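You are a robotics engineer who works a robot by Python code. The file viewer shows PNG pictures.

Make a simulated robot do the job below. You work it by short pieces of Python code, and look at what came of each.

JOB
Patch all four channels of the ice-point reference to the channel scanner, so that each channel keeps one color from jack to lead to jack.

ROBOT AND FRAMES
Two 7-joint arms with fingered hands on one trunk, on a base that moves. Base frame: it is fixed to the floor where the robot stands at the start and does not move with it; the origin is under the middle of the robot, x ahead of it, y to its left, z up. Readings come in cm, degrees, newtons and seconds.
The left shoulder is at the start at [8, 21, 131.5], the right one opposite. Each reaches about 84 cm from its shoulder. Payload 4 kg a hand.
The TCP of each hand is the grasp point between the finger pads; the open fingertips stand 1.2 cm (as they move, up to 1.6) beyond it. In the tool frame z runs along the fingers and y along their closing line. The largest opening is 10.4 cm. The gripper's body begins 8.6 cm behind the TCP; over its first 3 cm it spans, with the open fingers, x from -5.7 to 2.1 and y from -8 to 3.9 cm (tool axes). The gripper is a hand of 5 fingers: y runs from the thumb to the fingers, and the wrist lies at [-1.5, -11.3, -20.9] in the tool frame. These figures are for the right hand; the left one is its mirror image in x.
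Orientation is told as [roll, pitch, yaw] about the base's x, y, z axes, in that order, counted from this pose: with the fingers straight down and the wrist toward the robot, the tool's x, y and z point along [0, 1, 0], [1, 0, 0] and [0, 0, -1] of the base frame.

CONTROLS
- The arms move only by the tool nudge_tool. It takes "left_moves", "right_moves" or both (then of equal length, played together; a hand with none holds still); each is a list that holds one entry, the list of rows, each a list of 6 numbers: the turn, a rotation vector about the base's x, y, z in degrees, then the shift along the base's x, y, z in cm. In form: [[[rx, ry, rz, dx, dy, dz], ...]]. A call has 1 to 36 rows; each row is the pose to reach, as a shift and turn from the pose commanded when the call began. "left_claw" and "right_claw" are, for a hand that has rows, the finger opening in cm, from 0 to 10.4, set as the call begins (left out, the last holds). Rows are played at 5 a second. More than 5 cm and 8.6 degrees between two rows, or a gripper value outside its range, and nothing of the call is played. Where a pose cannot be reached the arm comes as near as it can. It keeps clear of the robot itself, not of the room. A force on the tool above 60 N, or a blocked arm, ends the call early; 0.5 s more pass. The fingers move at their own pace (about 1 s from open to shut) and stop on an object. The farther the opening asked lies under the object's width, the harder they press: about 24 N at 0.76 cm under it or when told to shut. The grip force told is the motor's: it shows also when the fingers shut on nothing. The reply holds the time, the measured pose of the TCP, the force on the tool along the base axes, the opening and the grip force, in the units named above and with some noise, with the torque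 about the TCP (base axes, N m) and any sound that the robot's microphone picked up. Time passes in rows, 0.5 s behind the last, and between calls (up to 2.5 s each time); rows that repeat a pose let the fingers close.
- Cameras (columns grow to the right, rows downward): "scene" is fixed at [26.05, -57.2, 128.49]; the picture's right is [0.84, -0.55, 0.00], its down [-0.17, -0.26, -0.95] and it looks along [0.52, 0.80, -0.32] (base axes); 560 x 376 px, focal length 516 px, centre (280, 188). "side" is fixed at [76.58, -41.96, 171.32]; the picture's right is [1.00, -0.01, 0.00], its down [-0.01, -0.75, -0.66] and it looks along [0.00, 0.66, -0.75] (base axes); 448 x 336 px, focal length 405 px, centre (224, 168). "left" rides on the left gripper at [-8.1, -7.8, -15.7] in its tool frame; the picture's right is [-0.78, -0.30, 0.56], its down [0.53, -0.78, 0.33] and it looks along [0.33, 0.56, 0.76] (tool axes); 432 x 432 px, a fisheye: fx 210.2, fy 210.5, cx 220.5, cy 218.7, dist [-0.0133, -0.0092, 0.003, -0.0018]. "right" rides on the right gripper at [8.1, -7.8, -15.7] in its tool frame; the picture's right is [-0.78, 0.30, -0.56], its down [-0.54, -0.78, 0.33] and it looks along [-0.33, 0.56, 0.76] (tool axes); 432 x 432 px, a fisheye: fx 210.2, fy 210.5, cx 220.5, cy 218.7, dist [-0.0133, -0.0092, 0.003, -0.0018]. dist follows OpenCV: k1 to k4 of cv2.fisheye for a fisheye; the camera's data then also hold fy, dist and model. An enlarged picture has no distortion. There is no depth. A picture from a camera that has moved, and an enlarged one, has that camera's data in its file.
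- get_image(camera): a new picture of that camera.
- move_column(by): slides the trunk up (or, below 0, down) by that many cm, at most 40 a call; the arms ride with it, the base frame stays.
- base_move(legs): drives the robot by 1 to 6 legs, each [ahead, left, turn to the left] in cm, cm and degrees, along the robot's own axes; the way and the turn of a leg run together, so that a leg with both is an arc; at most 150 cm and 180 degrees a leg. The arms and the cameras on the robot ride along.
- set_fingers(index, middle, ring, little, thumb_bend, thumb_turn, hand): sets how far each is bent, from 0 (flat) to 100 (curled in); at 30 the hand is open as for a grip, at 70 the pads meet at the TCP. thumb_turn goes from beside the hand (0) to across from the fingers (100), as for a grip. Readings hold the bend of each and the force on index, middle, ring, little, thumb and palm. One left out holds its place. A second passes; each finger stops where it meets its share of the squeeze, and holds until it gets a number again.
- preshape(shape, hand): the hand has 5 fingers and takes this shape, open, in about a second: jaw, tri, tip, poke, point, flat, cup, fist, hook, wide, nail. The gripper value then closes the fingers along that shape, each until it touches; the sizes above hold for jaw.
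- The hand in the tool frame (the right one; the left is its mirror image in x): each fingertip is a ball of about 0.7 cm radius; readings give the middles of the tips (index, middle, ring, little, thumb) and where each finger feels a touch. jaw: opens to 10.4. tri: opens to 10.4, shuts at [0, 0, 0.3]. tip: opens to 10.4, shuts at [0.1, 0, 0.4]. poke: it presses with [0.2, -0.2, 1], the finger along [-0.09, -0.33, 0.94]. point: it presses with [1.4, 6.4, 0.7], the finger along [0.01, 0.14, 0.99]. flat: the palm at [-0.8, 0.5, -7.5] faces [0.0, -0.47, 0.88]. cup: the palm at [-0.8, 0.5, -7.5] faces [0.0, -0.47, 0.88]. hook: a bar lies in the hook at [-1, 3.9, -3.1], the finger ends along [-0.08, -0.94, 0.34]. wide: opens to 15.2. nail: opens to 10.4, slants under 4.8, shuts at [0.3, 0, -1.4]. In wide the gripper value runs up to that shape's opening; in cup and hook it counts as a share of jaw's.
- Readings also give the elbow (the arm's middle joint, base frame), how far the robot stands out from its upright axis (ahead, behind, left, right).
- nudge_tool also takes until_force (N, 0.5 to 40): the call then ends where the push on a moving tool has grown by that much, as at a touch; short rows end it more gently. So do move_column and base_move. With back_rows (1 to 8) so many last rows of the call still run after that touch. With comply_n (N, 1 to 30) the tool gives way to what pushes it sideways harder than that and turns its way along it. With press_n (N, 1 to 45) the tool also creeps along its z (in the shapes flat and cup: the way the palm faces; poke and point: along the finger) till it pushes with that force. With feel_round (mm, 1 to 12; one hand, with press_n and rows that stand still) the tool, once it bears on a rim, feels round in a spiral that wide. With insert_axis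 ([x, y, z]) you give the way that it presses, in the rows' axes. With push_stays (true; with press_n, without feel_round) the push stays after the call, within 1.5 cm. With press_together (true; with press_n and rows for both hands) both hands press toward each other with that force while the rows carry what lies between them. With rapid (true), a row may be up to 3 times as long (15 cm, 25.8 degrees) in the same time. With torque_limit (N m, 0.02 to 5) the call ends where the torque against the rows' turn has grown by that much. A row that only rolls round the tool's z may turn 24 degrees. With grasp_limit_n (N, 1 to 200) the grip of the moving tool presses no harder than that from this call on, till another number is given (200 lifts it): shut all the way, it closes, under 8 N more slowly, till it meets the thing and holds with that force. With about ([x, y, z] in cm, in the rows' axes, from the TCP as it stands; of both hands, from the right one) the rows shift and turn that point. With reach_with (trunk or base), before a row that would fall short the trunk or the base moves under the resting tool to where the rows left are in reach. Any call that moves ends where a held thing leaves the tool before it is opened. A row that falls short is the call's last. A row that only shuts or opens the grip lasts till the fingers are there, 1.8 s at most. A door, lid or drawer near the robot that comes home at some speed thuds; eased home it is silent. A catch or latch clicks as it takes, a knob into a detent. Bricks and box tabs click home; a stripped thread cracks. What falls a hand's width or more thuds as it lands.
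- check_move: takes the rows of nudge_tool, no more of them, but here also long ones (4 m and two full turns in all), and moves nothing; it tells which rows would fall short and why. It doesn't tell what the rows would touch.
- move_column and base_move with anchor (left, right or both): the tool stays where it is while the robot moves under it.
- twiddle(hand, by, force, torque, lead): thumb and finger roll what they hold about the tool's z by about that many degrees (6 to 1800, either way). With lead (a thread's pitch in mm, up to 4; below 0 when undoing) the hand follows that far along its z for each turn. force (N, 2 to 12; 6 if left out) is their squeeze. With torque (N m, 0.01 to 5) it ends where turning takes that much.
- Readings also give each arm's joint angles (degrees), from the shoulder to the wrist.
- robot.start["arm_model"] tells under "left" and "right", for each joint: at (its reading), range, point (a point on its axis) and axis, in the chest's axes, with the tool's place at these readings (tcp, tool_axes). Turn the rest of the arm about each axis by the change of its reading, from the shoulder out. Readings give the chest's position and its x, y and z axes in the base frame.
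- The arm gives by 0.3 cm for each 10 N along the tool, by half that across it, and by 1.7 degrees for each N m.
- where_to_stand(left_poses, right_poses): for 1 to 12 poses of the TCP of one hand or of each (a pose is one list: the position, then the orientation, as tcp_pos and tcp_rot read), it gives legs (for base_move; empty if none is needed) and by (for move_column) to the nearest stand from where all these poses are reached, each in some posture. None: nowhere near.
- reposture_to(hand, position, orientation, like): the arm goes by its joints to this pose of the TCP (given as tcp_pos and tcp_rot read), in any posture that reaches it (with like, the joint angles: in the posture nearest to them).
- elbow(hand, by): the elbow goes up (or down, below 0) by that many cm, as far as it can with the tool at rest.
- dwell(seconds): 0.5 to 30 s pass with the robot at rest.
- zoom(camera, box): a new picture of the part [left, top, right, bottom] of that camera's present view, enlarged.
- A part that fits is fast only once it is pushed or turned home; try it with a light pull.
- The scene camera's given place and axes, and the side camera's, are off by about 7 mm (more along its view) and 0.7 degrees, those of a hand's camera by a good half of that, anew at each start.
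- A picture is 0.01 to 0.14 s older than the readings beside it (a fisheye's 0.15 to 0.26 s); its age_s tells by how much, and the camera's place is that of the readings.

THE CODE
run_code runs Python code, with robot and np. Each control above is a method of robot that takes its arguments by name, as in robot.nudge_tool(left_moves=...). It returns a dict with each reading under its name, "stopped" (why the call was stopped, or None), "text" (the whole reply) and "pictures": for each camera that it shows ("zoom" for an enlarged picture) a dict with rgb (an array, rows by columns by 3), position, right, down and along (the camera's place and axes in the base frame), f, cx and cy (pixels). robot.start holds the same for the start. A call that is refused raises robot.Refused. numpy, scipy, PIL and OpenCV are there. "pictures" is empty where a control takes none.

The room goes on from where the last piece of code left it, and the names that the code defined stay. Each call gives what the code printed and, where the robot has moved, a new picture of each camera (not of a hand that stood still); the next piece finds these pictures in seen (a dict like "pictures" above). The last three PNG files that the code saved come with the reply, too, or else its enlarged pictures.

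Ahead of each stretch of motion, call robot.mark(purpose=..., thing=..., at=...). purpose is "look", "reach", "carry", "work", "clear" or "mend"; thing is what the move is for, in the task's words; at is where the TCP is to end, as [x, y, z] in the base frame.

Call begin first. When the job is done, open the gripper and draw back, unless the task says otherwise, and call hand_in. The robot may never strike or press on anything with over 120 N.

Request:
begin()

```text
The code runs in /workdir/runs/start0.
time: 0.0
left_tcp_pos: [35.07, 60.16, 110.56]
left_tcp_rot: [0.7, 0.2, 0.0]
left_ft_force: [1.0, -0.3, -1.3]
left_torque: [-0.05, -0.01, -0.01]
left_grip_width: 10.39
left_grasp_force: 0.0
left_shape: jaw
left_bend: [30.0, 30.0, 30.0, 30.0, 30.0, 97.0]
left_finger forces: [0.1, 0.0, 0.0, 0.0, 0.0, 0.0]
left_fingertips: [[-0.59, 5.87, 0.25], [1.04, 5.87, 0.44], [2.69, 6.04, -0.02], [4.32, 5.65, -1.9], [-0.04, -5.9, 0.25]]
left_joint angles: [90.3, 50.8, -24.2, 84.6, 57.3, -103.9, -42.7]
left_elbow: [7.2, 43.03, 111.24]
right_tcp_pos: [48.22, -13.11, 114.96]
right_tcp_rot: [0.4, -0.8, 0.3]
right_ft_force: [0.6, -0.2, -0.5]
right_torque: [0.0, 0.01, -0.03]
right_grip_width: 10.33
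right_grasp_force: 0.0
right_shape: jaw
right_bend: [30.0, 30.0, 30.0, 30.0, 30.0, 97.0]
right_finger forces: [0.0, 0.0, 0.0, 0.0, 0.0, 0.0]
right_fingertips: [[0.63, 5.74, 0.29], [-1.05, 5.87, 0.44], [-2.81, 5.94, 0.02], [-4.29, 5.78, -1.91], [0.03, -5.94, 0.19]]
right_joint angles: [-39.4, 44.0, 28.6, 123.1, -29.2, -117.5, -13.6]
right_elbow: [22.49, -7.6, 108.93]
trunk travel left (down, up): [-69.0, 15.0]
robot x, y, heading: [0.01, -0.41, 0.0]
stands out: [55.7, 26.9, 66.4, 29.9]
chest position: [4.59, 0.22, 131.82]
chest axes: [[0.9994, -0.0001, -0.0344], [0.0, 1.0, -0.0016], [0.0344, 0.0016, 0.9994]]
at 0 s; pictures: scene, right, left, side
```

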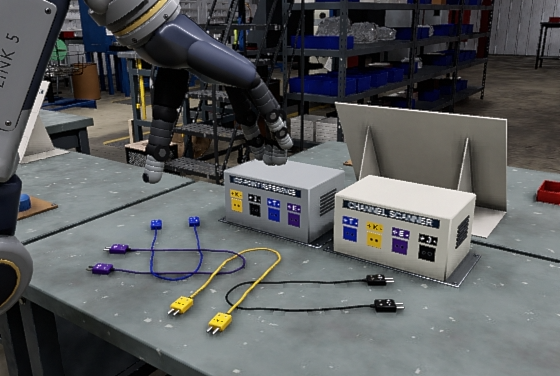

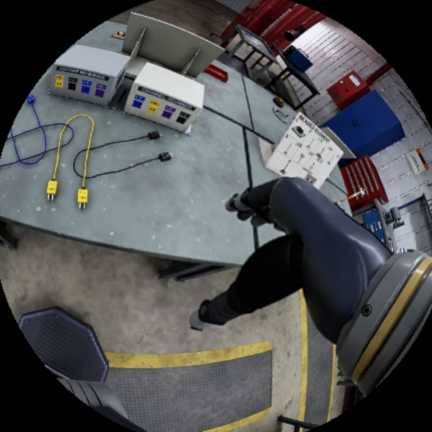

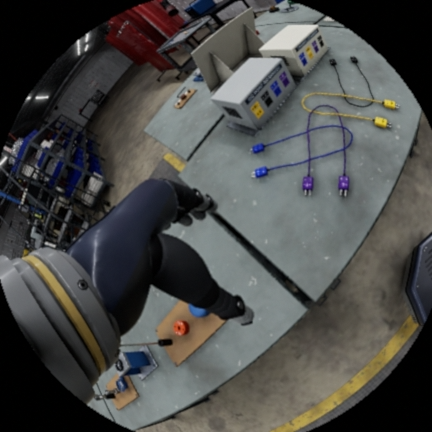

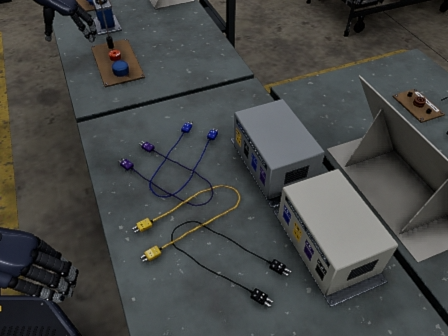

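```python
from PIL import Image
import json
print(robot.start.keys())
for k,v in robot.start['pictures'].items():
    print(k, {a:b for a,b in v.items() if a!='rgb'})
print(robot.start['arm_model'])
r=robot.zoom(camera='scene', box=[215,150,345,250])
Image.fromarray(r['pictures']['zoom']['rgb']).save('z1.png'); print({a:b for a,b in r['pictures']['zoom'].items() if a!='rgb'}, r['pictures']['zoom']['rgb'].shape)
r=robot.zoom(camera='scene', box=[325,170,485,295])
Image.fromarray(r['pictures']['zoom']['rgb']).save('z2.png')
r=robot.zoom(camera='scene', box=[150,270,260,350])
Image.fromarray(r['pictures']['zoom']['rgb']).save('z3.png')
```

```text
dict_keys(['stopped', 'text', 'time', 'left_tcp_pos', 'left_tcp_rot', 'left_ft_force', 'left_torque', 'left_grip_width', 'left_grasp_force', 'left_shape', 'left_bend', 'left_finger forces', 'left_fingertips', 'left_joint angles', 'left_elbow', 'right_tcp_pos', 'right_tcp_rot', 'right_ft_force', 'right_torque', 'right_grip_width', 'right_grasp_force', 'right_shape', 'right_bend', 'right_finger forces', 'right_fingertips', 'right_joint angles', 'right_elbow', 'trunk travel left (down, up)', 'robot x, y, heading', 'stands out', 'chest position', 'chest axes', 'pictures', 'arm_model'])
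scene {'position': array([ 26.05, -57.2 , 128.49]), 'right': array([ 0.8378, -0.546 ,  0.    ]), 'down': array([-0.1721, -0.2641, -0.949 ]), 'along': array([ 0.5181,  0.7951, -0.3153]), 'f': 516.5, 'cx': 280.0, 'cy': 188.0, 'age_s': 0.039}
right {'position': array([ 40.05,  -5.1 , 130.56]), 'right': array([ 0.2931, -0.7788,  0.5547]), 'down': array([-0.7694, -0.5365, -0.3468]), 'along': array([ 0.5677, -0.325 , -0.7564]), 'f': 210.2, 'cx': 220.5, 'cy': 218.7, 'fy': 210.5, 'dist': array([-0.0133, -0.0092,  0.003 , -0.0018]), 'model': 'fisheye', 'age_s': 0.206}
left {'position': array([ 27.41,  51.91, 126.06]), 'right': array([-0.2972, -0.7682, -0.567 ]), 'down': array([-0.7777,  0.5394, -0.3229]), 'along': array([ 0.5539,  0.3449, -0.7577]), 'f': 210.2, 'cx': 220.5, 'cy': 218.7, 'fy': 210.5, 'dist': array([-0.0133, -0.0092,  0.003 , -0.0018]), 'model': 'fisheye', 'age_s': 0.211}
side {'position': array([ 76.58, -41.96, 171.32]), 'right': array([ 1.    , -0.0071,  0.    ]), 'down': array([-0.0053, -0.7487, -0.6629]), 'along': array([ 0.0047,  0.6629, -0.7487]), 'f': 405.4, 'cx': 224.0, 'cy': 168.0, 'age_s': 0.039}
{'left': {'at': [90.32, 50.77, -24.19, 84.59, 57.3, -103.93, -42.73], 'range': [[-107.0, 107.0], [-66.0, 124.0], [-147.0, 147.0], [2.0, 147.0], [-164.0, 164.0], [-115.0, 115.0], [-172.0, 172.0]], 'point': [[3.24, 20.77, 6.78], [3.48, 20.78, -0.21], [3.64, 27.77, -5.89], [3.24, 42.9, -20.58], [6.94, 47.69, -12.87], [14.74, 60.92, 0.56], [19.31, 61.01, -4.74]], 'axis': [[-0.0344, -0.0016, 0.9994], [0.9994, 0.0055, 0.0344], [-0.0175, -0.7756, 0.6309], [0.924, -0.2536, -0.2862], [-0.3819, -0.6486, -0.6584], [0.5148, -0.7409, 0.4313], [-0.653, -0.0129, 0.7573]], 'slides': [False, False, False, False, False, False, False], 'tcp': [27.43, 59.76, -19.59], 'tool_axes': [[-0.0012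, 0.9999, 0.016], [0.9978, 0.0002, 0.0657], [0.0657, 0.0161, -0.9977]]}, 'right': {'at': [-39.39, 44.05, 28.57, 123.07, -29.16, -117.54, -13.62], 'range': [[-107.0, 107.0], [-66.0, 124.0], [-147.0, 147.0], [2.0, 147.0], [-164.0, 164.0], [-115.0, 115.0], [-172.0, 172.0]], 'point': [[3.24, -21.23, 6.71], [3.48, -21.22, -0.28], [8.54, -17.23, -6.57], [18.79, -8.0, -22.53], [20.26, -10.85, -13.26], [27.17, -15.27, 5.42], [31.82, -15.18, 0.19]], 'axis': [[0.0344, 0.0016, -0.9994], [0.6343, -0.7728, 0.0206], [0.5617, 0.4424, -0.6991], [0.303, -0.8963, -0.3238], [0.3386, -0.2163, 0.9157], [-0.1693, -0.9713, -0.1668], [0.6641, 0.0126, -0.7476]], 'slides': [False, False, False, False, False, False, False], 'tcp': [40.15, -13.46, -14.51], 'tool_axes': [[-0.0069, 0.9999, 0.0107], [0.9967, 0.006, 0.0805], [0.0804, 0.0113, -0.9967]]}}
{'position': array([ 26.05, -57.2 , 128.49]), 'right': array([ 0.8378, -0.546 ,  0.    ]), 'down': array([-0.1721, -0.2641, -0.949 ]), 'along': array([ 0.5181,  0.7951, -0.3153]), 'f': 1942.1, 'cx': 280.0, 'cy': 142.9, 'age_s': 0.039} (376, 560, 3)
at 0 s; pictures: z1.png, z2.png, z3.png
```

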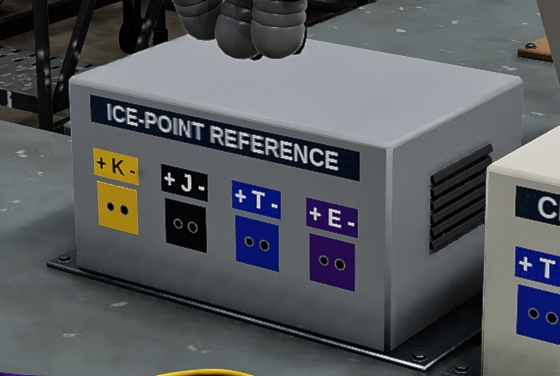

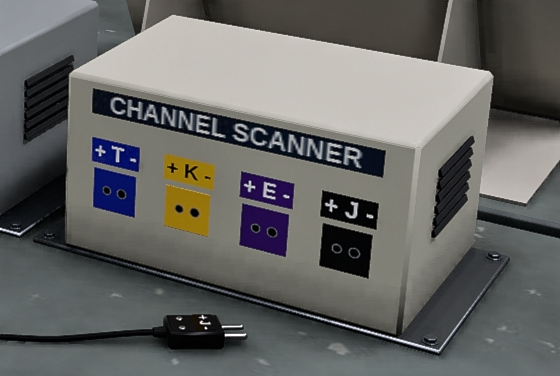

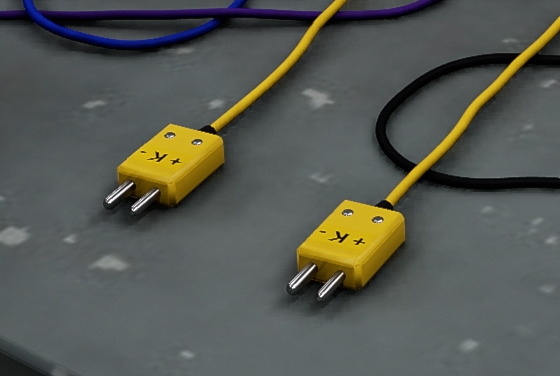

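```python
Z={}
def zm(cam,box,name=None):
    r=robot.zoom(camera=cam, box=list(box))
    p=r['pictures']['zoom']
    if name:
        Z[name]=p
        Image.fromarray(p['rgb']).save(name+'.png')
    return p
p=zm('side',[110,110,230,200],'s1'); print({a:b for a,b in p.items() if a!='rgb'},p['rgb'].shape)
p=zm('side',[115,205,195,265],'s2')
p=zm('side',[230,250,310,310],'s3')
```

```text
{'position': array([ 76.58, -41.96, 171.32]), 'right': array([ 1.    , -0.0071,  0.    ]), 'down': array([-0.0053, -0.7487, -0.6629]), 'along': array([ 0.0047,  0.6629, -0.7487]), 'f': 1513.3, 'cx': 425.6, 'cy': 216.5, 'age_s': 0.039} (336, 448, 3)
at 0 s; pictures: s1.png, s2.png, s3.png
```

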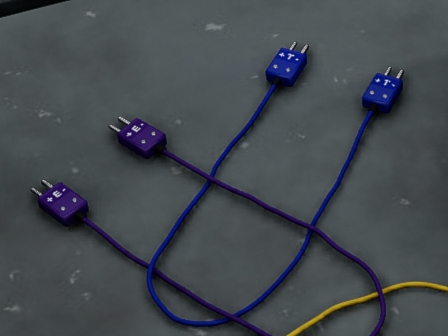

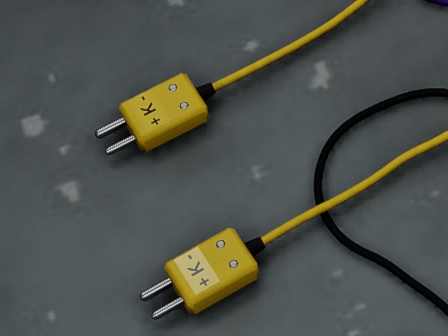

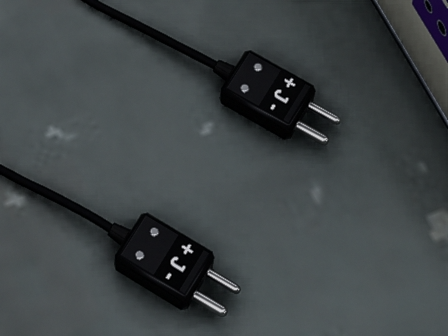

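```python
p=zm('side',[140,160,250,245],'s4')
p=zm('side',[220,100,340,210],'s5')
p=zm('side',[265,165,405,310],'s6')
```

```text
at 0 s; pictures: s4.png, s5.png, s6.png
```

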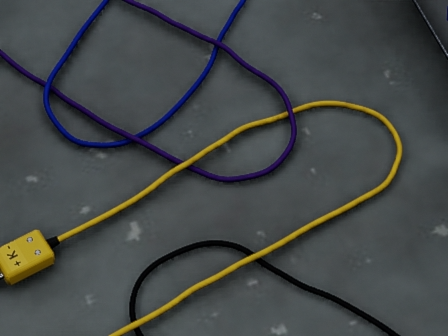

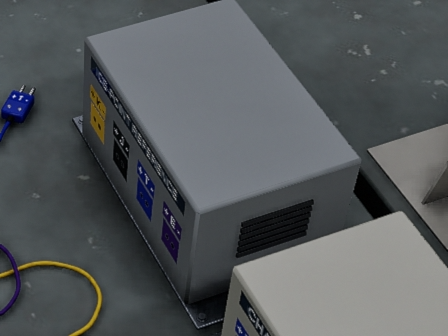

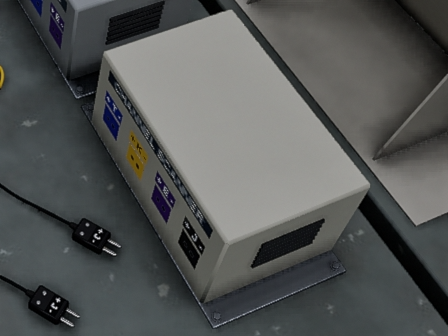

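```python
p=zm('scene',[80,205,210,292],'c4')
p=zm('scene',[330,260,420,320],'c5')
p=zm('scene',[140,230,300,320],'c6')
```

```text
at 0 s; pictures: c4.png, c5.png, c6.png
```

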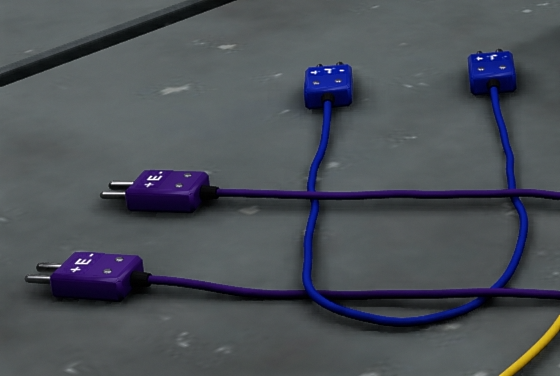

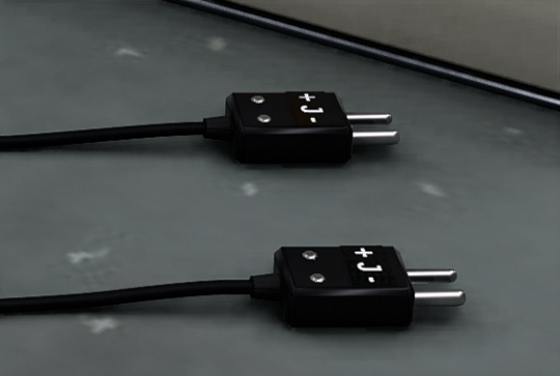

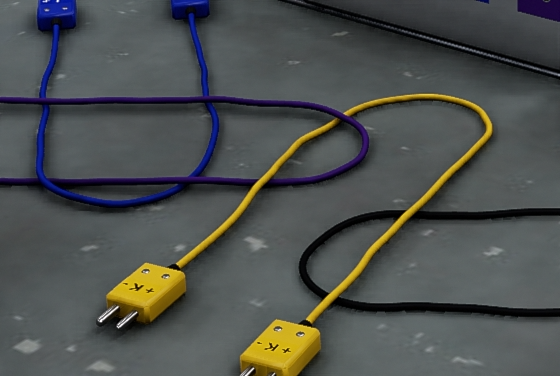

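```python
import cv2
from scipy.spatial.transform import Rotation as Rot
def ray(p,u,v):
    if p.get('model')=='fisheye':
        K=np.array([[p['f'],0,p['cx']],[0,p['fy'],p['cy']],[0,0,1.]])
        x,y=(u-p['cx'])/p['f'],(v-p['cy'])/p['fy']
        td=np.hypot(x,y); th=td; k=p['dist']
        for _ in range(20):
            th=td/(1+k[0]*th**2+k[1]*th**4+k[2]*th**6+k[3]*th**8)
        s=np.sin(th)/max(td,1e-9)
        d=x*s*p['right']+y*s*p['down']+np.cos(th)*p['along']
    else:
        d=(u-p['cx'])/p['f']*p['right']+(v-p['cy'])/p['f']*p['down']+p['along']
    return np.array(p['position'],float),d/np.linalg.norm(d)
def proj(p,X):
    d=np.array(X,float)-p['position']
    x,y,z=d@p['right'],d@p['down'],d@p['along']
    if p.get('model')=='fisheye':
        r=np.hypot(x,y); th=np.arctan2(r,z); k=p['dist']
        td=th*(1+k[0]*th**2+k[1]*th**4+k[2]*th**6+k[3]*th**8)
        return np.array([p['cx']+p['f']*td*x/r,p['cy']+p['fy']*td*y/r])
    return np.array([p['cx']+p['f']*x/z,p['cy']+p['f']*y/z])
def tri(*obs):
    A=np.zeros((3,3));b=np.zeros(3);rs=[]
    for p,u,v in obs:
        o,d=ray(p,u,v);M=np.eye(3)-np.outer(d,d);A+=M;b+=M@o;rs.append((o,M))
    X=np.linalg.solve(A,b)
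    return X,[round(float(np.linalg.norm(M@(X-o))),2) for o,M in rs]
def onz(p,u,v,z):
    o,d=ray(p,u,v);return o+d*(z-o[2])/d[2]
np.set_printoptions(precision=2,suppress=True,linewidth=150)
zm('scene',[215,150,345,250]);Z['c1']=zm('scene',[215,150,345,250]);Z['c2']=zm('scene',[325,170,485,295]);Z['c3']=zm('scene',[150,270,260,350])
T={
'Y1 screw a':((Z['c3'],170,135.5),(Z['s2'],173,87.5)),
'Y1 screw b':((Z['c3'],197.5,142),(Z['s2'],184,105)),
'Y2 screw a':((Z['c3'],347.5,212.5),(Z['s2'],220.5,244)),
'Y2 screw b':((Z['c3'],378,219.5),(Z['s2'],233.5,263.5)),
'K1 screw a':((Z['c5'],258,100),(Z['s3'],258,67)),
'K1 screw b':((Z['c5'],264,118),(Z['s3'],245,88)),
'K2 screw a':((Z['c5'],310,255),(Z['s3'],154,231.5)),
'K2 screw b':((Z['c5'],318,277),(Z['s3'],140,254.5)),
'ref top FL':((Z['c1'],70,81),(Z['s5'],58,39)),
'ref top FR':((Z['c1'],389,148),(Z['s5'],196,213)),
'ref top BR':((Z['c1'],522,77),(Z['s5'],361,160)),
'ref bot FR':((Z['c1'],389,349),(Z['s5'],187,304)),
'sc top FL':((Z['c2'],70,74),(Z['s6'],103,54)),
'sc top FR':((Z['c2'],416,148),(Z['s6'],228,243)),
'sc top BR':((Z['c2'],492,73),(Z['s6'],370,186)),
'sc top BL':((Z['c2'],173,15),(Z['s6'],232,11)),
'sc bot FR':((Z['c2'],400,335),(Z['s6'],203,304)),
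'sc plate FR':((Z['c2'],439,352),(Z['s6'],214,327)),
}
for k,o in T.items(): print(k,*tri(*o))
```

```text
Y1 screw a [55.81 19.98 80.64] [0.36, 0.36]
Y1 screw b [56.47 18.94 80.66] [0.35, 0.35]
Y2 screw a [59.01 11.43 80.7 ] [0.38, 0.38]
Y2 screw b [59.7  10.42 80.71] [0.38, 0.38]
K1 screw a [89.57  7.36 80.99] [0.44, 0.44]
K1 screw b [88.89  6.34 81.02] [0.46, 0.46]
K2 screw a [84.51 -0.26 80.99] [0.43, 0.43]
K2 screw b [83.87 -1.26 81.  ] [0.44, 0.44]
ref top FL [77.95 46.92 94.39] [0.41, 0.41]
ref top FR [88.86 27.1  93.09] [0.45, 0.45]
ref top BR [103.67  32.96  93.43] [0.55, 0.55]
ref bot FR [89.11 27.02 80.53] [0.47, 0.47]
sc top FL [91.24 21.01 93.17] [0.54, 0.54]
sc top FR [100.39  -1.03  93.12] [0.55, 0.55]
sc top BR [114.82   4.51  93.63] [0.56, 0.56]
sc top BL [106.06  26.8   93.47] [0.59, 0.59]
sc bot FR [100.5   -1.26  80.48] [0.5, 0.5]
sc plate FR [101.3   -3.58  80.15] [0.42, 0.42]
at 0 s; pictures: 015_zoom.png, 016_zoom.png, 017_zoom.png
```

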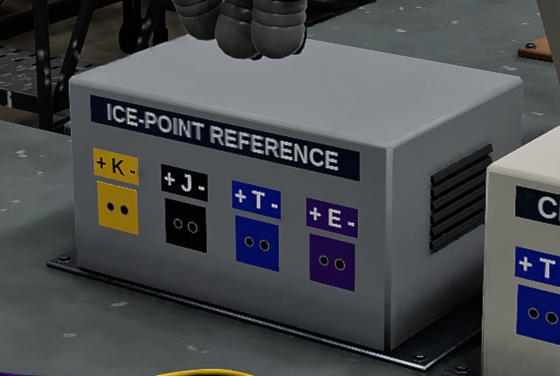

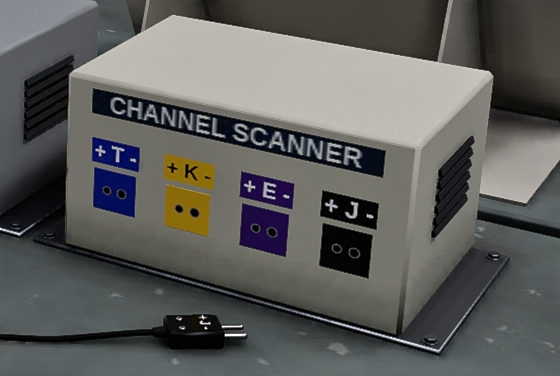

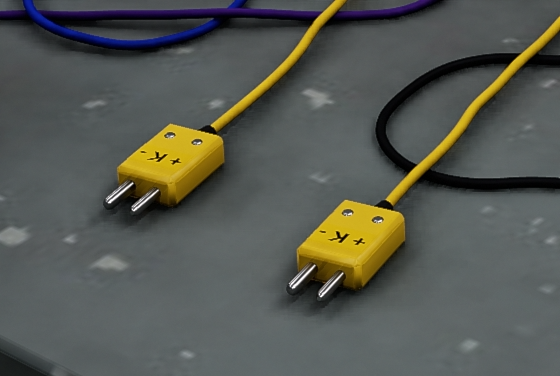

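```python
p=zm('right',[35,165,107,237],'r1'); print({a:b for a,b in p.items() if a!='rgb'},p['rgb'].shape)
p=zm('right',[115,100,187,172],'r2')
p=zm('right',[40,40,130,130],'r3')
```

```text
{'position': array([ 40.05,  -5.1 , 130.56]), 'right': array([ 0.29, -0.78,  0.55]), 'down': array([-0.77, -0.54, -0.35]), 'along': array([ 0.57, -0.33, -0.76]), 'f': 619.3, 'cx': 806.0, 'cy': 294.1, 'age_s': 0.206} (432, 432, 3)
at 0 s; pictures: r1.png, r2.png, r3.png
```

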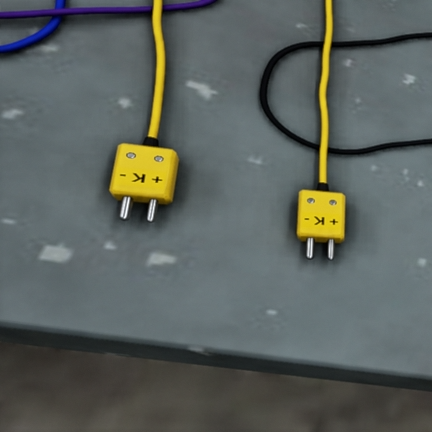

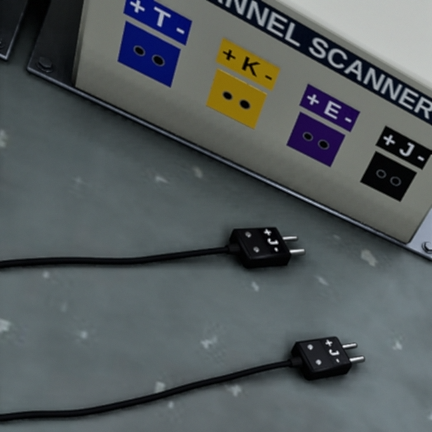

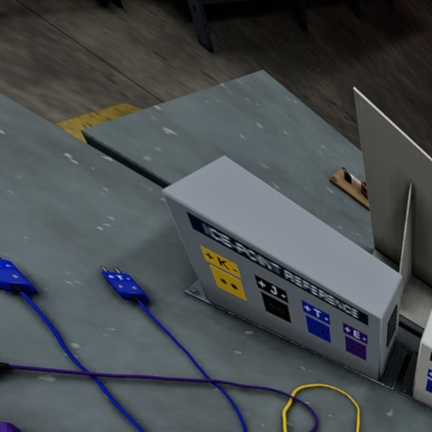

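```python
p=zm('left',[290,145,362,217],'l1'); print({a:b for a,b in p.items() if a!='rgb'},p['rgb'].shape)
p=zm('left',[230,120,302,192],'l2')
p=zm('left',[340,75,412,147],'l3')
```

```text
{'position': array([ 27.41,  51.91, 126.06]), 'right': array([-0.3 , -0.77, -0.57]), 'down': array([-0.78,  0.54, -0.32]), 'along': array([ 0.55,  0.34, -0.76]), 'f': 845.6, 'cx': -290.8, 'cy': 407.3, 'age_s': 0.211} (432, 432, 3)
at 0 s; pictures: l1.png, l2.png, l3.png
```

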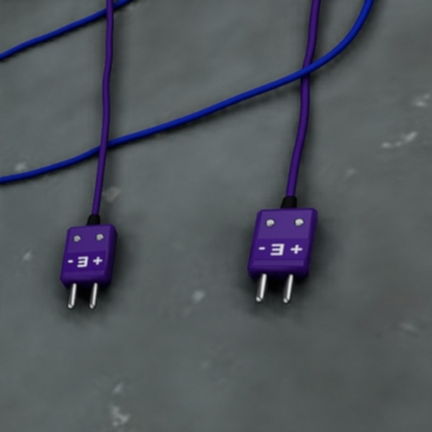

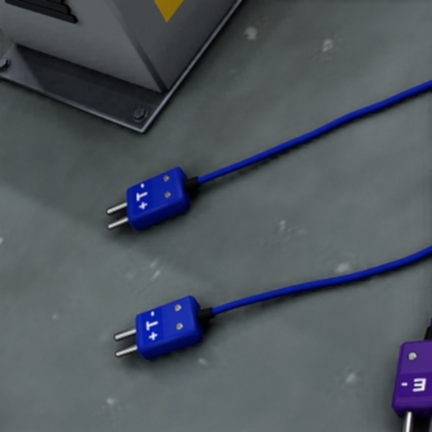

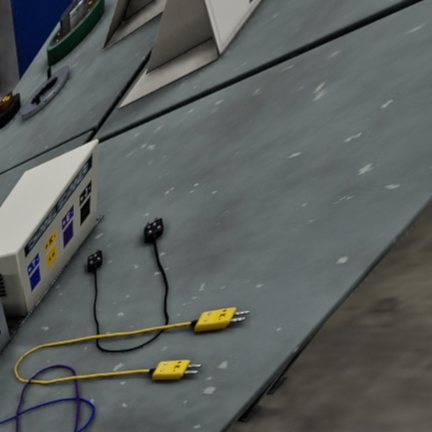

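```python
p=zm('left',[240,55,312,127],'l4')
p=zm('side',[112,130,172,175],'s7')
p=zm('side',[168,110,228,155],'s8')
```

```text
at 0 s; pictures: l4.png, s7.png, s8.png
```

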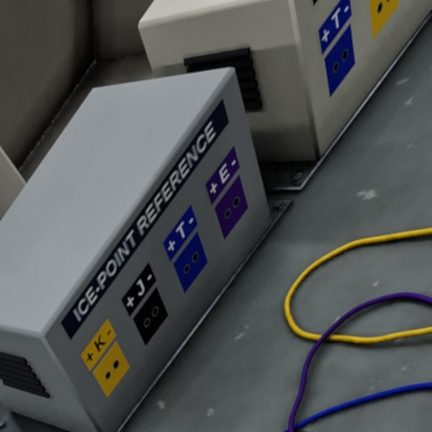

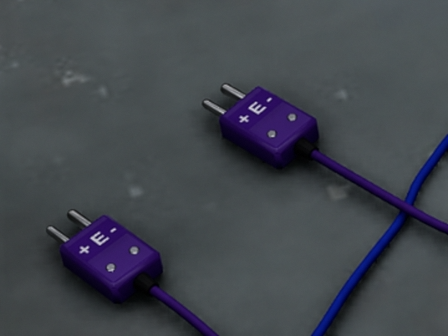

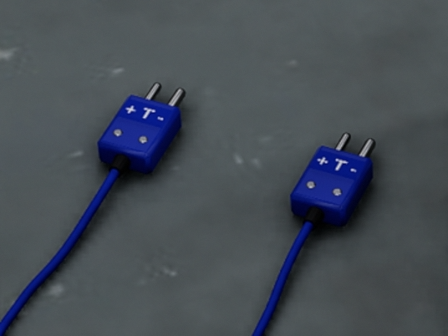

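```python
p=zm('scene',[220,178,313,241],'c7')
p=zm('scene',[338,203,445,275],'c8')
p=zm('scene',[80,225,173,288],'c9')
```

```text
at 0 s; pictures: c7.png, c8.png, c9.png
```

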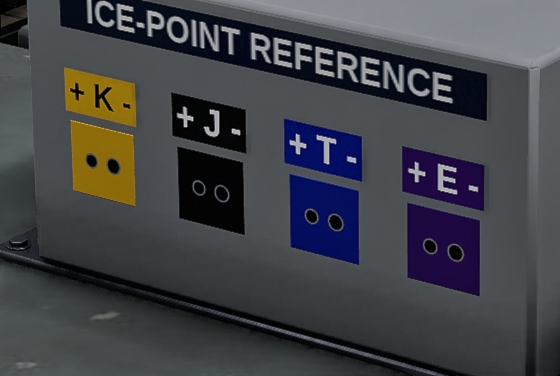

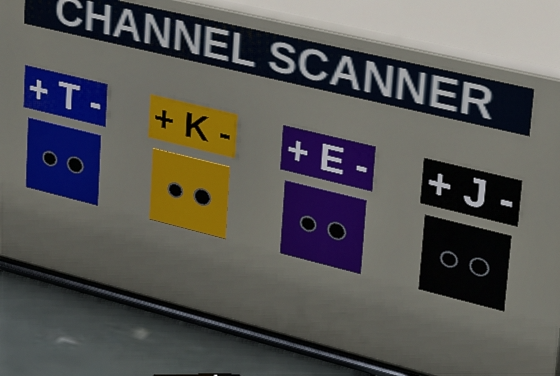

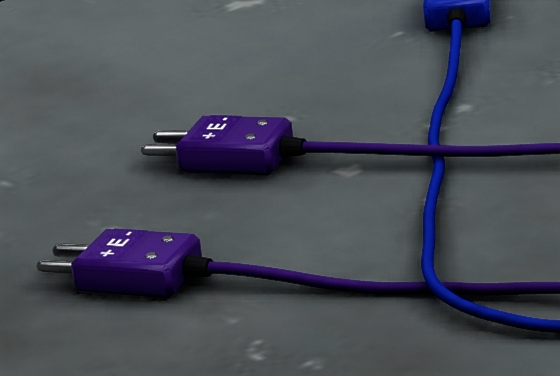

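```python
from scipy.optimize import least_squares
camof=lambda n:{'c':'scene','s':'side','r':'right','l':'left'}[n[0]]
OBS={
'Y1m':[('c3',170,135.5),('s2',173,87.5),('r1',131.5,155.5)],
'Y1p':[('c3',197.5,142),('s2',184,105),('r1',159,159)],
'Y2m':[('c3',347.5,212.5),('s2',220.5,244),('r1',311,200.5)],
'Y2p':[('c3',378,219.5),('s2',233.5,263.5),('r1',333,202.5)],
'J1p':[('c5',258,100),('s3',258,67),('r2',248,235)],
'J1m':[('c5',264,118),('s3',245,88),('r2',256,249.5)],
'J2p':[('c5',310,255),('s3',154,231.5),('r2',310,347)],
'J2m':[('c5',318,277),('s3',140,254.5),('r2',318.5,362)],
'E1p':[('c9',151.5,255.5),('s7',111,267.5),('l1',299,222)],
'E1m':[('c9',168,239),('s7',134,250.5),('l1',271,223)],
'E2p':[('c9',250,136.5),('s7',271.5,133.5),('l1',100,237)],
'E2m':[('c9',263,123),('s7',292,117),('l1',77,238)],
'T1p':[('c4',317,83),('s8',118,132.5),('l2',179.5,326)],
'T1m':[('c4',339,81.5),('s8',143,139.5),('l2',177.5,308)],
'T2p':[('c4',481,69),('s8',311,184.5),('l2',168,194.5)],
'T2m':[('c4',502,67),('s8',337,192),('l2',166,178.5)],
'RKp':[('c7',91.5,160.5),('l4',108,376),('r3',223,281)],
'RKm':[('c7',113.5,166),('l4',115.5,364.5),('r3',234,287)],
'RJp':[('c7',199,187.5),('l4',147,322)],
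'RJm':[('c7',222,193.5),('l4',155,311.5)],
'RTp':[('c7',312,216),('l4',187.5,268)],
'RTm':[('c7',335.5,222.5),('l4',195.5,257.5)],
'REp':[('c7',430.5,246),('l4',228,213.5)],
'REm':[('c7',455.5,252.5),('l4',236,202.5)],
'STp':[('c8',50,158.5),('r2',139.5,51),('l4',336.5,66)],
'STm':[('c8',75,164.5),('r2',158.5,61),('l4',344.5,55)],
'SKp':[('c8',175.5,190),('r2',228,95.5)],
'SKm':[('c8',202,197),('r2',245,104)],
'SEp':[('c8',308,223.5),('r2',308,136)],
'SEm':[('c8',336.5,230.5),('r2',323.5,144.5)],
'SJp':[('c8',449,259),('r2',382,174)],
'SJm':[('c8',479.5,266.5),('r2',396,181)],
}
def refine(rgb,u,v,dark,r=5):
    g=rgb.astype(float).min(2) if not dark else -rgb.astype(float).max(2)
    g=cv2.GaussianBlur(g,(0,0),1.0)
    for _ in range(3):
        yy,xx=np.mgrid[int(v)-r-1:int(v)+r+3,int(u)-r-1:int(u)+r+3]
        m=np.hypot(xx-u,yy-v)<=r
        w=g[yy,xx]; w=np.clip(w-(np.percentile(w[m],30)),0,None)*m
        u,v=(w*xx).sum()/w.sum(),(w*yy).sum()/w.sum()
    return u,v
def adj(p,x):
    R=Rot.from_rotvec(np.radians(x[3:])).as_matrix()
    q=dict(p);q['position']=p['position']+x[:3]
    for k in('right','down','along'):q[k]=R@p[k]
    return q
cams=['scene','side','right','left'];names=list(OBS)
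X0=np.array([tri(*[(Z[n],u,v) for n,u,v in OBS[k]])[0] for k in names])
def res(x,verbose=False):
    c={n:x[6*i:6*i+6] for i,n in enumerate(cams)};X=x[24:].reshape(-1,3);r=[]
    A={n:adj(Z[n],c[camof(n)]) for n in Z}
    for k,Xk in zip(names,X):
        for n,u,v in OBS[k]:
            e=proj(A[n],Xk)-[u+.5,v+.5];r+=list(e/1.0)
            if verbose and np.abs(e).max()>1.3:print(k,n,e)
    for n in cams:
        s=(0.5,0.45) if n in('scene','side') else (0.28,0.28)
        r+=list(c[n][:3]/s[0])+list(c[n][3:]/s[1])
    r+=list((X[:16,2]-X[:16,2].mean())/0.05)
    r+=list((X[16:,2]-X[16:,2].mean())/0.05)
    return np.array(r)
sol=least_squares(res,np.r_[np.zeros(24),X0.ravel()])
res(sol.x,True)
CAL={n:sol.x[6*i:6*i+6] for i,n in enumerate(cams)};print(CAL,sol.cost)
P=dict(zip(names,sol.x[24:].reshape(-1,3)))
for k in names[::2]:
    b=k[:-1];p_,m_=P[b+'p'],P[b+'m'];d=p_-m_
    print(b,(p_+m_)/2,'sep',round(np.linalg.norm(d),2),'heading',round(np.degrees(np.arctan2(-d[0],d[1])),1))
```

```text
{'scene': array([ 0.83, -0.11,  0.07,  0.02,  0.48, -0.49]), 'side': array([-0.06,  0.46,  0.  , -0.3 ,  0.06, -0.37]), 'right': array([ 0.18, -0.16, -0.25, -0.05, -0.01, -0.26]), 'left': array([-0.42,  0.05,  0.22, -0.15, -0.09, -0.13])} 10.66430893656711
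Y1 [56.81 18.77 81.02] sep 1.21 heading -147.6
Y2 [59.92 10.31 81.02] sep 1.22 heading -145.9
J1 [89.57  6.15 81.03] sep 1.19 heading -34.2
J2 [84.51 -1.37 81.04] sep 1.19 heading -33.3
E1 [49.01 39.3  81.03] sep 1.19 heading 138.3
E2 [54.58 46.63 81.04] sep 1.21 heading 140.9
T1 [65.28 54.87 81.02] sep 1.19 heading 68.7
T2 [73.68 51.51 81.03] sep 1.19 heading 68.8
RK [81.96 44.88 85.29] sep 1.15 heading 21.9
RJ [83.96 39.8  85.3 ] sep 1.11 heading 22.7
RT [85.94 34.72 85.3 ] sep 1.09 heading 22.1
RE [87.96 29.7  85.29] sep 1.09 heading 22.9
ST [93.05 16.75 85.29] sep 1.1 heading 23.6
SK [95.06 11.69 85.29] sep 1.11 heading 21.6
SE [97.05  6.63 85.29] sep 1.13 heading 20.6
SJ [99.04  1.54 85.3 ] sep 1.12 heading 23.5
at 0 s; pictures: none, as the robot has not moved
```

```python
A={n:adj(Z[n],CAL[camof(n)]) for n in Z}
S0={n:adj(robot.start['pictures'][n],CAL[n]) for n in cams}
J=np.array([(P[k+'p']+P[k+'m'])/2 for k in['RK','RJ','RT','RE','ST','SK','SE','SJ']])
d=np.linalg.svd(J[:,:2]-J[:,:2].mean(0))[2][0]; d=d*np.sign(d[1]); TH=np.degrees(np.arctan2(-d[0],d[1])); print('TH',TH)
RT=Rot.from_euler('z',TH,degrees=True).as_matrix()
tf=lambda X:RT.T@np.array(X,float)
bf=lambda X:RT@np.array(X,float)
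for k in names[::2]:
    b=k[:-1];print(b,tf((P[b+'p']+P[b+'m'])/2))
print('edge',[tf(onz(A['r1'],u,v,79.75)) for u,v in[(0,322),(200,346),(431,376)]],[tf(onz(S0['side'],u,v,79.75)) for u,v in[(77,121),(129,335)]])
# plug details
print('pin tips Y1',*[tf(tri((A['c3'],a,b),(A['s2'],c,d_),(A['r1'],e,f))[0]) for a,b,c,d_,e,f in[(106,205,96,134,123,218),(133,212,106,152,150,221)]])
print('pin tips J2',*[tf(tri((A['c5'],a,b),(A['s3'],c,d_),(A['r2'],e,f))[0]) for a,b,c,d_,e,f in[(457,275,240,291,357,345),(466,297,226,313,365,358)]])
print('pin tips E1',*[tf(tri((A['c9'],a,b),(A['s7'],c,d_),(A['l1'],e,f))[0]) for a,b,c,d_,e,f in[(37,266,47,228,286,304),(52,250,68,211,259,303)]])
for nm,pts in {'yellow':[(152,222),(166,213),(186,201),(198,192),(213,186),(227,186),(238,194),(239,205),(226,213),(205,224),(185,236),(160,249)],
 'black':[(268,262),(245,252),(222,235),(205,224),(192,221),(178,225),(172,236),(178,249),(205,267),(230,281),(250,292)],
 'purple':[(155,151),(168,160),(195,172),(210,184),(213,195),(205,204),(193,204),(175,195),(152,183),(133,168)],
 'blue':[(184,133),(175,146),(168,156),(155,174),(150,185),(157,195),(170,195),(185,184),(195,170),(204,152),(210,140)]}.items():
    Q=np.array([tf(onz(S0['side'],u,v,80)) for u,v in pts]);print(nm,np.linalg.norm(np.diff(Q,axis=0),axis=1).sum());print(Q[:,:2].round(0).tolist())
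# top-down rectified picture
def topdown(p,u0,u1,v0,v1,z,s=20):
    vv,uu=np.meshgrid(np.arange(v1,v0,-1/s),np.arange(u1,u0,-1/s))
    X=np.stack([uu,vv,np.full_like(uu,z)],-1)@RT.T-p['position']
    x,y,zz=X@p['right'],X@p['down'],X@p['along']
    return cv2.remap(p['rgb'],(p['cx']+p['f']*x/zz-.5).astype('f4'),(p['cy']+p['f']*y/zz-.5).astype('f4'),cv2.INTER_CUBIC)
Image.fromarray(topdown(S0['side'],40,115,-50,45,80,8)).save('td.png')
Image.fromarray(cv2.resize(robot.start['pictures']['right']['rgb'],None,fx=2,fy=2,interpolation=cv2.INTER_CUBIC)).save('rr.png')
Image.fromarray(cv2.resize(robot.start['pictures']['side']['rgb'],None,fx=2,fy=2,interpolation=cv2.INTER_CUBIC)).save('ss.png')
```

```text
TH 21.531013530808877
Y1 [59.73 -3.39 81.02]
Y2 [ 59.53 -12.4   81.02]
J1 [ 85.58 -27.15  81.03]
J2 [ 78.11 -32.29  81.04]
E1 [60.02 18.57 81.03]
E2 [67.89 23.35 81.04]
T1 [80.86 27.09 81.02]
T2 [87.44 20.88 81.03]
RK [92.71 11.67 85.29]
RJ [92.7   6.21 85.3 ]
RT [92.68  0.76 85.3 ]
RE [92.72 -4.66 85.29]
ST [ 92.7  -18.57  85.29]
SK [ 92.71 -24.01  85.29]
SE [ 92.71 -29.45  85.29]
SJ [ 92.69 -34.91  85.3 ]
edge [array([48.59, -0.73, 79.75]), array([48.67, -8.9 , 79.75]), array([ 48.63, -21.34,  79.75])] [array([48.77, 45.6 , 79.75]), array([ 48.32, -29.79,  79.75])]
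pin tips Y1 [55.64 -3.48 80.38] [55.82 -4.64 80.39]
pin tips J2 [ 80.93 -35.35  80.4 ] [ 79.97 -36.    80.45]
pin tips E1 [57.62 22.   80.41] [58.6  22.53 80.46]
yellow 57.270851511590905
[[61.0, -3.0], [65.0, -2.0], [72.0, 0.0], [76.0, 2.0], [81.0, 2.0], [84.0, 1.0], [86.0, -3.0], [85.0, -7.0], [81.0, -8.0], [74.0, -9.0], [68.0, -11.0], [61.0, -12.0]]
black 56.38691962468784
[[85.0, -26.0], [80.0, -21.0], [77.0, -14.0], [74.0, -9.0], [71.0, -7.0], [67.0, -7.0], [65.0, -9.0], [65.0, -14.0], [70.0, -21.0], [74.0, -27.0], [77.0, -31.0]]
purple 56.27181618562758
[[69.0, 22.0], [72.0, 17.0], [78.0, 9.0], [80.0, 3.0], [79.0, -1.0], [76.0, -3.0], [73.0, -2.0], [70.0, 3.0], [65.0, 10.0], [61.0, 18.0]]
blue 56.23651294162154
[[80.0, 26.0], [75.0, 22.0], [72.0, 18.0], [66.0, 13.0], [64.0, 9.0], [65.0, 5.0], [68.0, 4.0], [73.0, 6.0], [78.0, 10.0], [83.0, 16.0], [87.0, 20.0]]
at 0 s; pictures: td.png, rr.png, ss.png
```

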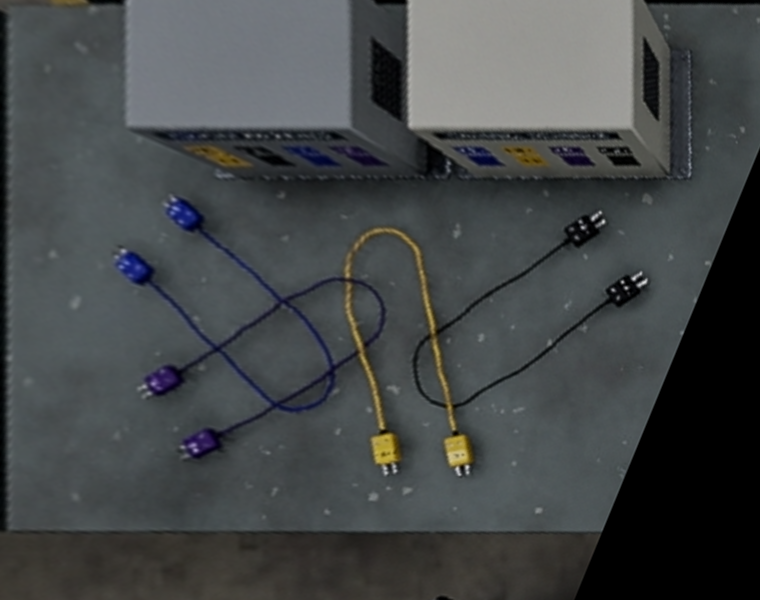

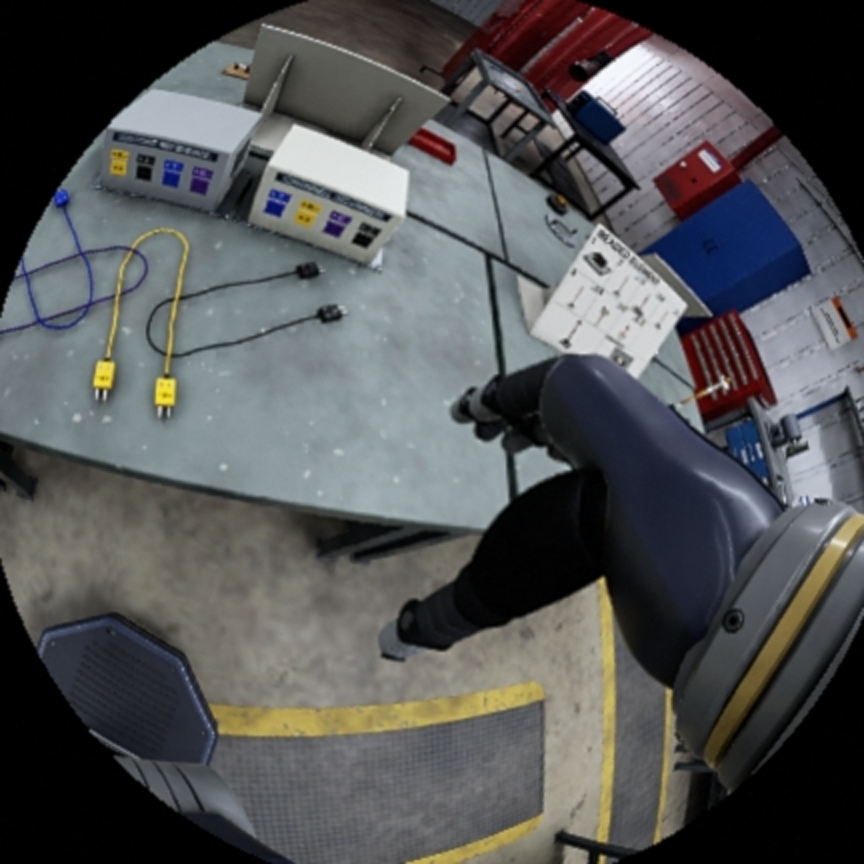

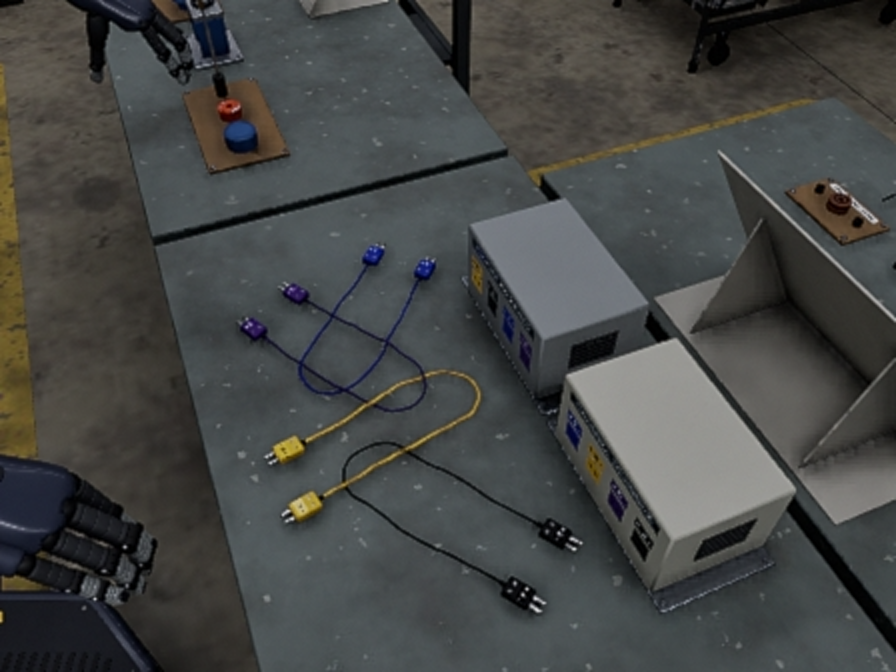

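```python
AM=robot.start['arm_model']
def fk(h,q,full=False):
    m=AM[h];R=np.eye(3);t=np.zeros(3);pts=[];axs=[]
    for i in range(7):
        a=np.array(m['axis'][i]);a=a/np.linalg.norm(a);p=np.array(m['point'][i])
        pts.append(R@p+t);axs.append(R@a)
        Ri=Rot.from_rotvec(a*np.radians(q[i]-m['at'][i])).as_matrix()
        t=R@(p-Ri@p)+t;R=R@Ri
    X=R@np.array(m['tcp'])+t;RR=R@np.array(m['tool_axes']).T
    return (X,RR,np.array(pts),np.array(axs)) if full else (X,RR)
R0=np.array([[0,1,0],[1,0,0],[0,0,-1.]]).T
def rpy2R(r):return Rot.from_euler('xyz',r,degrees=True).as_matrix()@R0
def R2rpy(R):return Rot.from_matrix(R@R0.T).as_euler('xyz',degrees=True)
CH=np.array(robot.start['chest axes']).T;CP=np.array(robot.start['chest position'])
for h in('left','right'):
    X,R,pts,axs=fk(h,AM[h]['at'],True);print(CH@X+CP,R2rpy(CH@R));print(pts@CH.T+CP)
    print('wrist in tool',R.T@(pts[5]-X),R.T@(pts[6]-X),R.T@axs[6])
    X,R,pts,axs=fk(h,[0]*7,True);print('zero',X,'\n',pts,'\n',axs)
def Rz(a):return Rot.from_euler('z',a,degrees=True).as_matrix()
def graspR(h,head,t):
    # head: heading of the pins (base frame), t: tilt back of the hand
    a=Rz(head)@[1,0,0];w=np.array([0,0,1.]);t=np.radians(t)
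    z=np.sin(t)*a-np.cos(t)*w;x=np.cos(t)*a+np.sin(t)*w
    if h=='left':x=-x
    return np.stack([x,np.cross(z,x),z],1)
for h in('left','right'):
    for t in(10,20,30):
        pose=list(bf([90,-10,86]))+list(R2rpy(graspR(h,TH,t)))
        print(h,t,np.round(pose,1),robot.where_to_stand(**{h+'_poses':[pose]})['text'])
```

```text
[ 31.33  59.95 111.2 ] [ 0.83 -1.8   0.01]
[[  8.06  21.   138.45]
 [  8.06  21.   131.46]
 [  8.03  27.98 125.76]
 [  7.12  43.09 111.07]
 [ 11.08  47.89 118.64]
 [ 19.34  61.14 131.78]
 [ 23.73  61.22 126.32]]
wrist in tool [  1.5  -11.34 -20.92] [  1.5   -7.13 -15.33] [ 0.  -0.6 -0.8]
zero [  2.81  19.42 -83.82] 
 [[  3.24  20.77   6.78]
 [  3.48  20.78  -0.21]
 [  3.79  20.79  -9.21]
 [  2.52  20.83 -30.27]
 [  4.84  20.85 -39.79]
 [  5.54  20.88 -60.18]
 [  5.78  20.89 -67.17]] 
 [[-0.03 -0.    1.  ]
 [-0.   -1.   -0.  ]
 [-0.03 -0.    1.  ]
 [-0.   -1.   -0.  ]
 [-0.03 -0.    1.  ]
 [ 0.   -1.   -0.  ]
 [-0.03 -0.    1.  ]]
[ 44.22 -13.27 115.96] [ 0.54 -2.64  0.35]
[[  8.06 -21.   138.45]
 [  8.06 -21.   131.45]
 [ 12.9  -17.02 124.99]
 [ 22.59  -7.82 108.67]
 [ 24.38 -10.65 117.89]
 [ 31.93 -15.04 136.33]
 [ 36.4  -14.96 130.94]]
wrist in tool [ -1.51 -11.34 -20.93] [ -1.51  -7.13 -15.34] [0.  0.6 0.8]
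zero [  2.82 -19.58 -83.9 ] 
 [[  3.24 -21.23   6.71]
 [  3.48 -21.22  -0.28]
 [  3.8  -21.2   -9.28]
 [  2.51 -21.17 -30.33]
 [  4.84 -21.15 -39.86]
 [  5.54 -21.12 -60.25]
 [  5.79 -21.11 -67.25]] 
 [[ 0.03  0.   -1.  ]
 [ 0.   -1.   -0.  ]
 [ 0.03  0.   -1.  ]
 [ 0.   -1.   -0.  ]
 [ 0.03  0.   -1.  ]
 [-0.   -1.   -0.  ]
 [ 0.03  0.   -1.  ]]
left 10 [ 87.4  23.7  86.  -10.    0.  111.5] legs: [[37.5, 0.0, 0.0]]
by: -10.0
left 20 [ 87.4  23.7  86.  -20.    0.  111.5] legs: [[37.5, 0.0, 0.0]]
by: 0.0
left 30 [ 87.4  23.7  86.  -30.    0.  111.5] legs: [[30.0, 0.0, 0.0]]
by: -10.0
right 10 [ 87.4  23.7  86.   10.    0.  -68.5] legs: [[37.5, 22.5, 0.0]]
by: -10.0
right 20 [ 87.4  23.7  86.   20.    0.  -68.5] legs: [[30.0, 22.5, 0.0]]
by: -20.0
right 30 [ 87.4  23.7  86.   30.    0.  -68.5] legs: [[30.0, 22.5, 0.0]]
by: -10.0
at 0 s; pictures: scene, side
```

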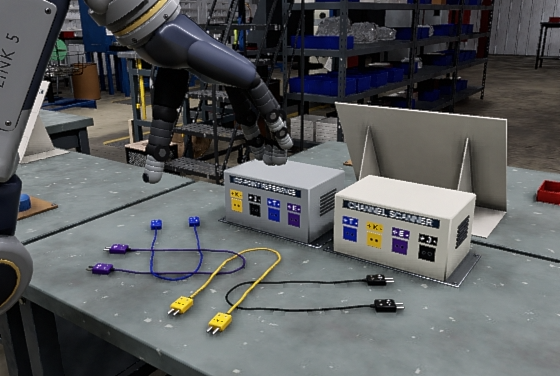

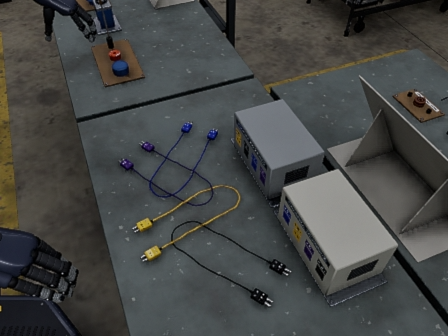

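```python
for h,sg in(('right',-1),):
  for t in(15,30):
    for y in(-40,-25,-10):
        out=[]
        for x in(50,55,60,65,70,75):
            pose=[x,y,86]+list(R2rpy(graspR(h,0,t)))
            r=robot.where_to_stand(**{h+'_poses':[pose]});out.append((x,r.get('legs'),r.get('by')))
        print(h,t,y,out)
PIV=np.array([17,0,0.])
def toChest(X,R,base=(0,0,0),dz=0):
    Rb=Rz(base[2]);X=Rb.T@(np.array(X)-[base[0],base[1],0]);R=Rb.T@R
    X=CH.T@(X-PIV)+PIV;R=CH.T@R
    return CH.T@(X-CP-[0,0,dz]),CH.T@R
def fromChest(X,base=(0,0,0),dz=0):
    X=CH@X+CP+[0,0,dz];X=CH@(X-PIV)+PIV
    return Rz(base[2])@X+[base[0],base[1],0]
def ik(h,X,R,q0,marg=3,it=80,center=0.0):
    lim=np.array(AM[h]['range']);lo,hi=lim[:,0]+marg,lim[:,1]-marg;q=np.clip(np.array(q0,float),lo,hi)
    for _ in range(it):
        x,r,pts,axs=fk(h,q,True)
        e=np.r_[X-x,20*Rot.from_matrix(R@r.T).as_rotvec()]
        if np.linalg.norm(e)<0.02:break
        Jm=np.r_[np.cross(axs,x-pts).T,20*axs.T]
        act=np.ones(7)
        for _ in range(3):
            Ja=Jm*act;dq=Ja.T@np.linalg.solve(Ja@Ja.T+2.0*np.eye(6),e)
            bad=((q<=lo+1e-6)&(dq<0))|((q>=hi-1e-6)&(dq>0))
            if not bad.any():break
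            act[bad]=0
        dq=np.degrees(dq);dq*=min(1,20/np.abs(dq).max())
        q=np.clip(q+dq,lo,hi)
    return q,np.linalg.norm(e)
rng=np.random.default_rng(0)
h='right'
for x in(60,65,70,75):
  for dz in(0,-10,-20):
    X,R=toChest([x,-25,86],graspR(h,0,15),dz=dz)
    q,e=ik(h,X,R,AM[h]['at']);print(x,dz,q.round(0),round(e,2),fromChest(fk(h,q,True)[2][3],dz=dz))
```

```text
right 15 -40 [(50, [], 0.0), (55, [], 0.0), (60, [[7.5, 0.0, 0.0]], 0.0), (65, [[7.5, 0.0, 0.0]], -10.0), (70, [[15.0, -7.5, 0.0]], 0.0), (75, [[15.0, -7.5, 0.0]], -10.0)]
right 15 -25 [(50, [], 0.0), (55, [], 0.0), (60, [[7.5, 0.0, 0.0]], 0.0), (65, [[7.5, 0.0, 0.0]], -10.0), (70, [[15.0, 7.5, 0.0]], 0.0), (75, [[15.0, 7.5, 0.0]], -10.0)]
right 15 -10 [(50, [], -10.0), (55, [[7.5, 0.0, 0.0]], 0.0), (60, [[7.5, 7.5, 0.0]], 0.0), (65, [[7.5, 7.5, 0.0]], -10.0), (70, [[15.0, 7.5, 0.0]], -10.0), (75, [[22.5, 7.5, 0.0]], 0.0)]
right 30 -40 [(50, [], 0.0), (55, [], 0.0), (60, [], -10.0), (65, [[7.5, 0.0, 0.0]], 0.0), (70, [[7.5, 0.0, 0.0]], -10.0), (75, [[15.0, 0.0, 0.0]], -10.0)]
right 30 -25 [(50, [], 0.0), (55, [], 0.0), (60, [], -10.0), (65, [[7.5, 0.0, 0.0]], 0.0), (70, [[7.5, 0.0, 0.0]], -10.0), (75, [[15.0, 0.0, 0.0]], -10.0)]
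right 30 -10 [(50, [], 0.0), (55, [], -10.0), (60, [], -20.0), (65, [[7.5, 0.0, 0.0]], -10.0), (70, [[15.0, 7.5, 0.0]], 0.0), (75, [[15.0, 7.5, 0.0]], -10.0)]
60 0 [-38.  34.  49.  64. -63. -72.  97.] 0.01 [ 23.28  -9.93 105.79]
60 -10 [-38.  40.  47.  77. -63. -83.  84.] 0.01 [24.75 -8.38 97.36]
60 -20 [-36.  50.  41.  83. -68. -93.  73.] 0.0 [28.11 -6.9  90.57]
65 0 [-29.  44.  48.  49. -70. -68. 100.] 0.0 [ 28.43  -9.85 108.62]
65 -10 [-32.  48.  45.  63. -68. -79.  88.] 0.0 [ 29.08  -8.31 100.17]
65 -20 [-31.  57.  41.  69. -70. -89.  78.] 0.01 [31.51 -7.37 93.32]
70 0 [-19.  54.  44.  28. -77. -65. 109.] 0.01 [ 33.81 -11.9  112.36]
70 -10 [-24.  57.  43.  46. -72. -76.  94.] 0.01 [ 33.4   -9.67 103.5 ]
70 -20 [-24.  65.  40.  52. -72. -86.  84.] 0.0 [34.92 -8.77 96.61]
75 0 [ -9.  65.  39.   5. -81. -61. 120.] 1.37 [ 38.06 -15.63 116.61]
75 -10 [-14.  69.  40.  19. -76. -72. 106.] 0.02 [ 38.15 -13.17 108.52]
75 -20 [-16.  74.  38.  30. -74. -82.  94.] 0.0 [ 38.49 -11.67 101.1 ]
at 0 s; pictures: scene, side
```

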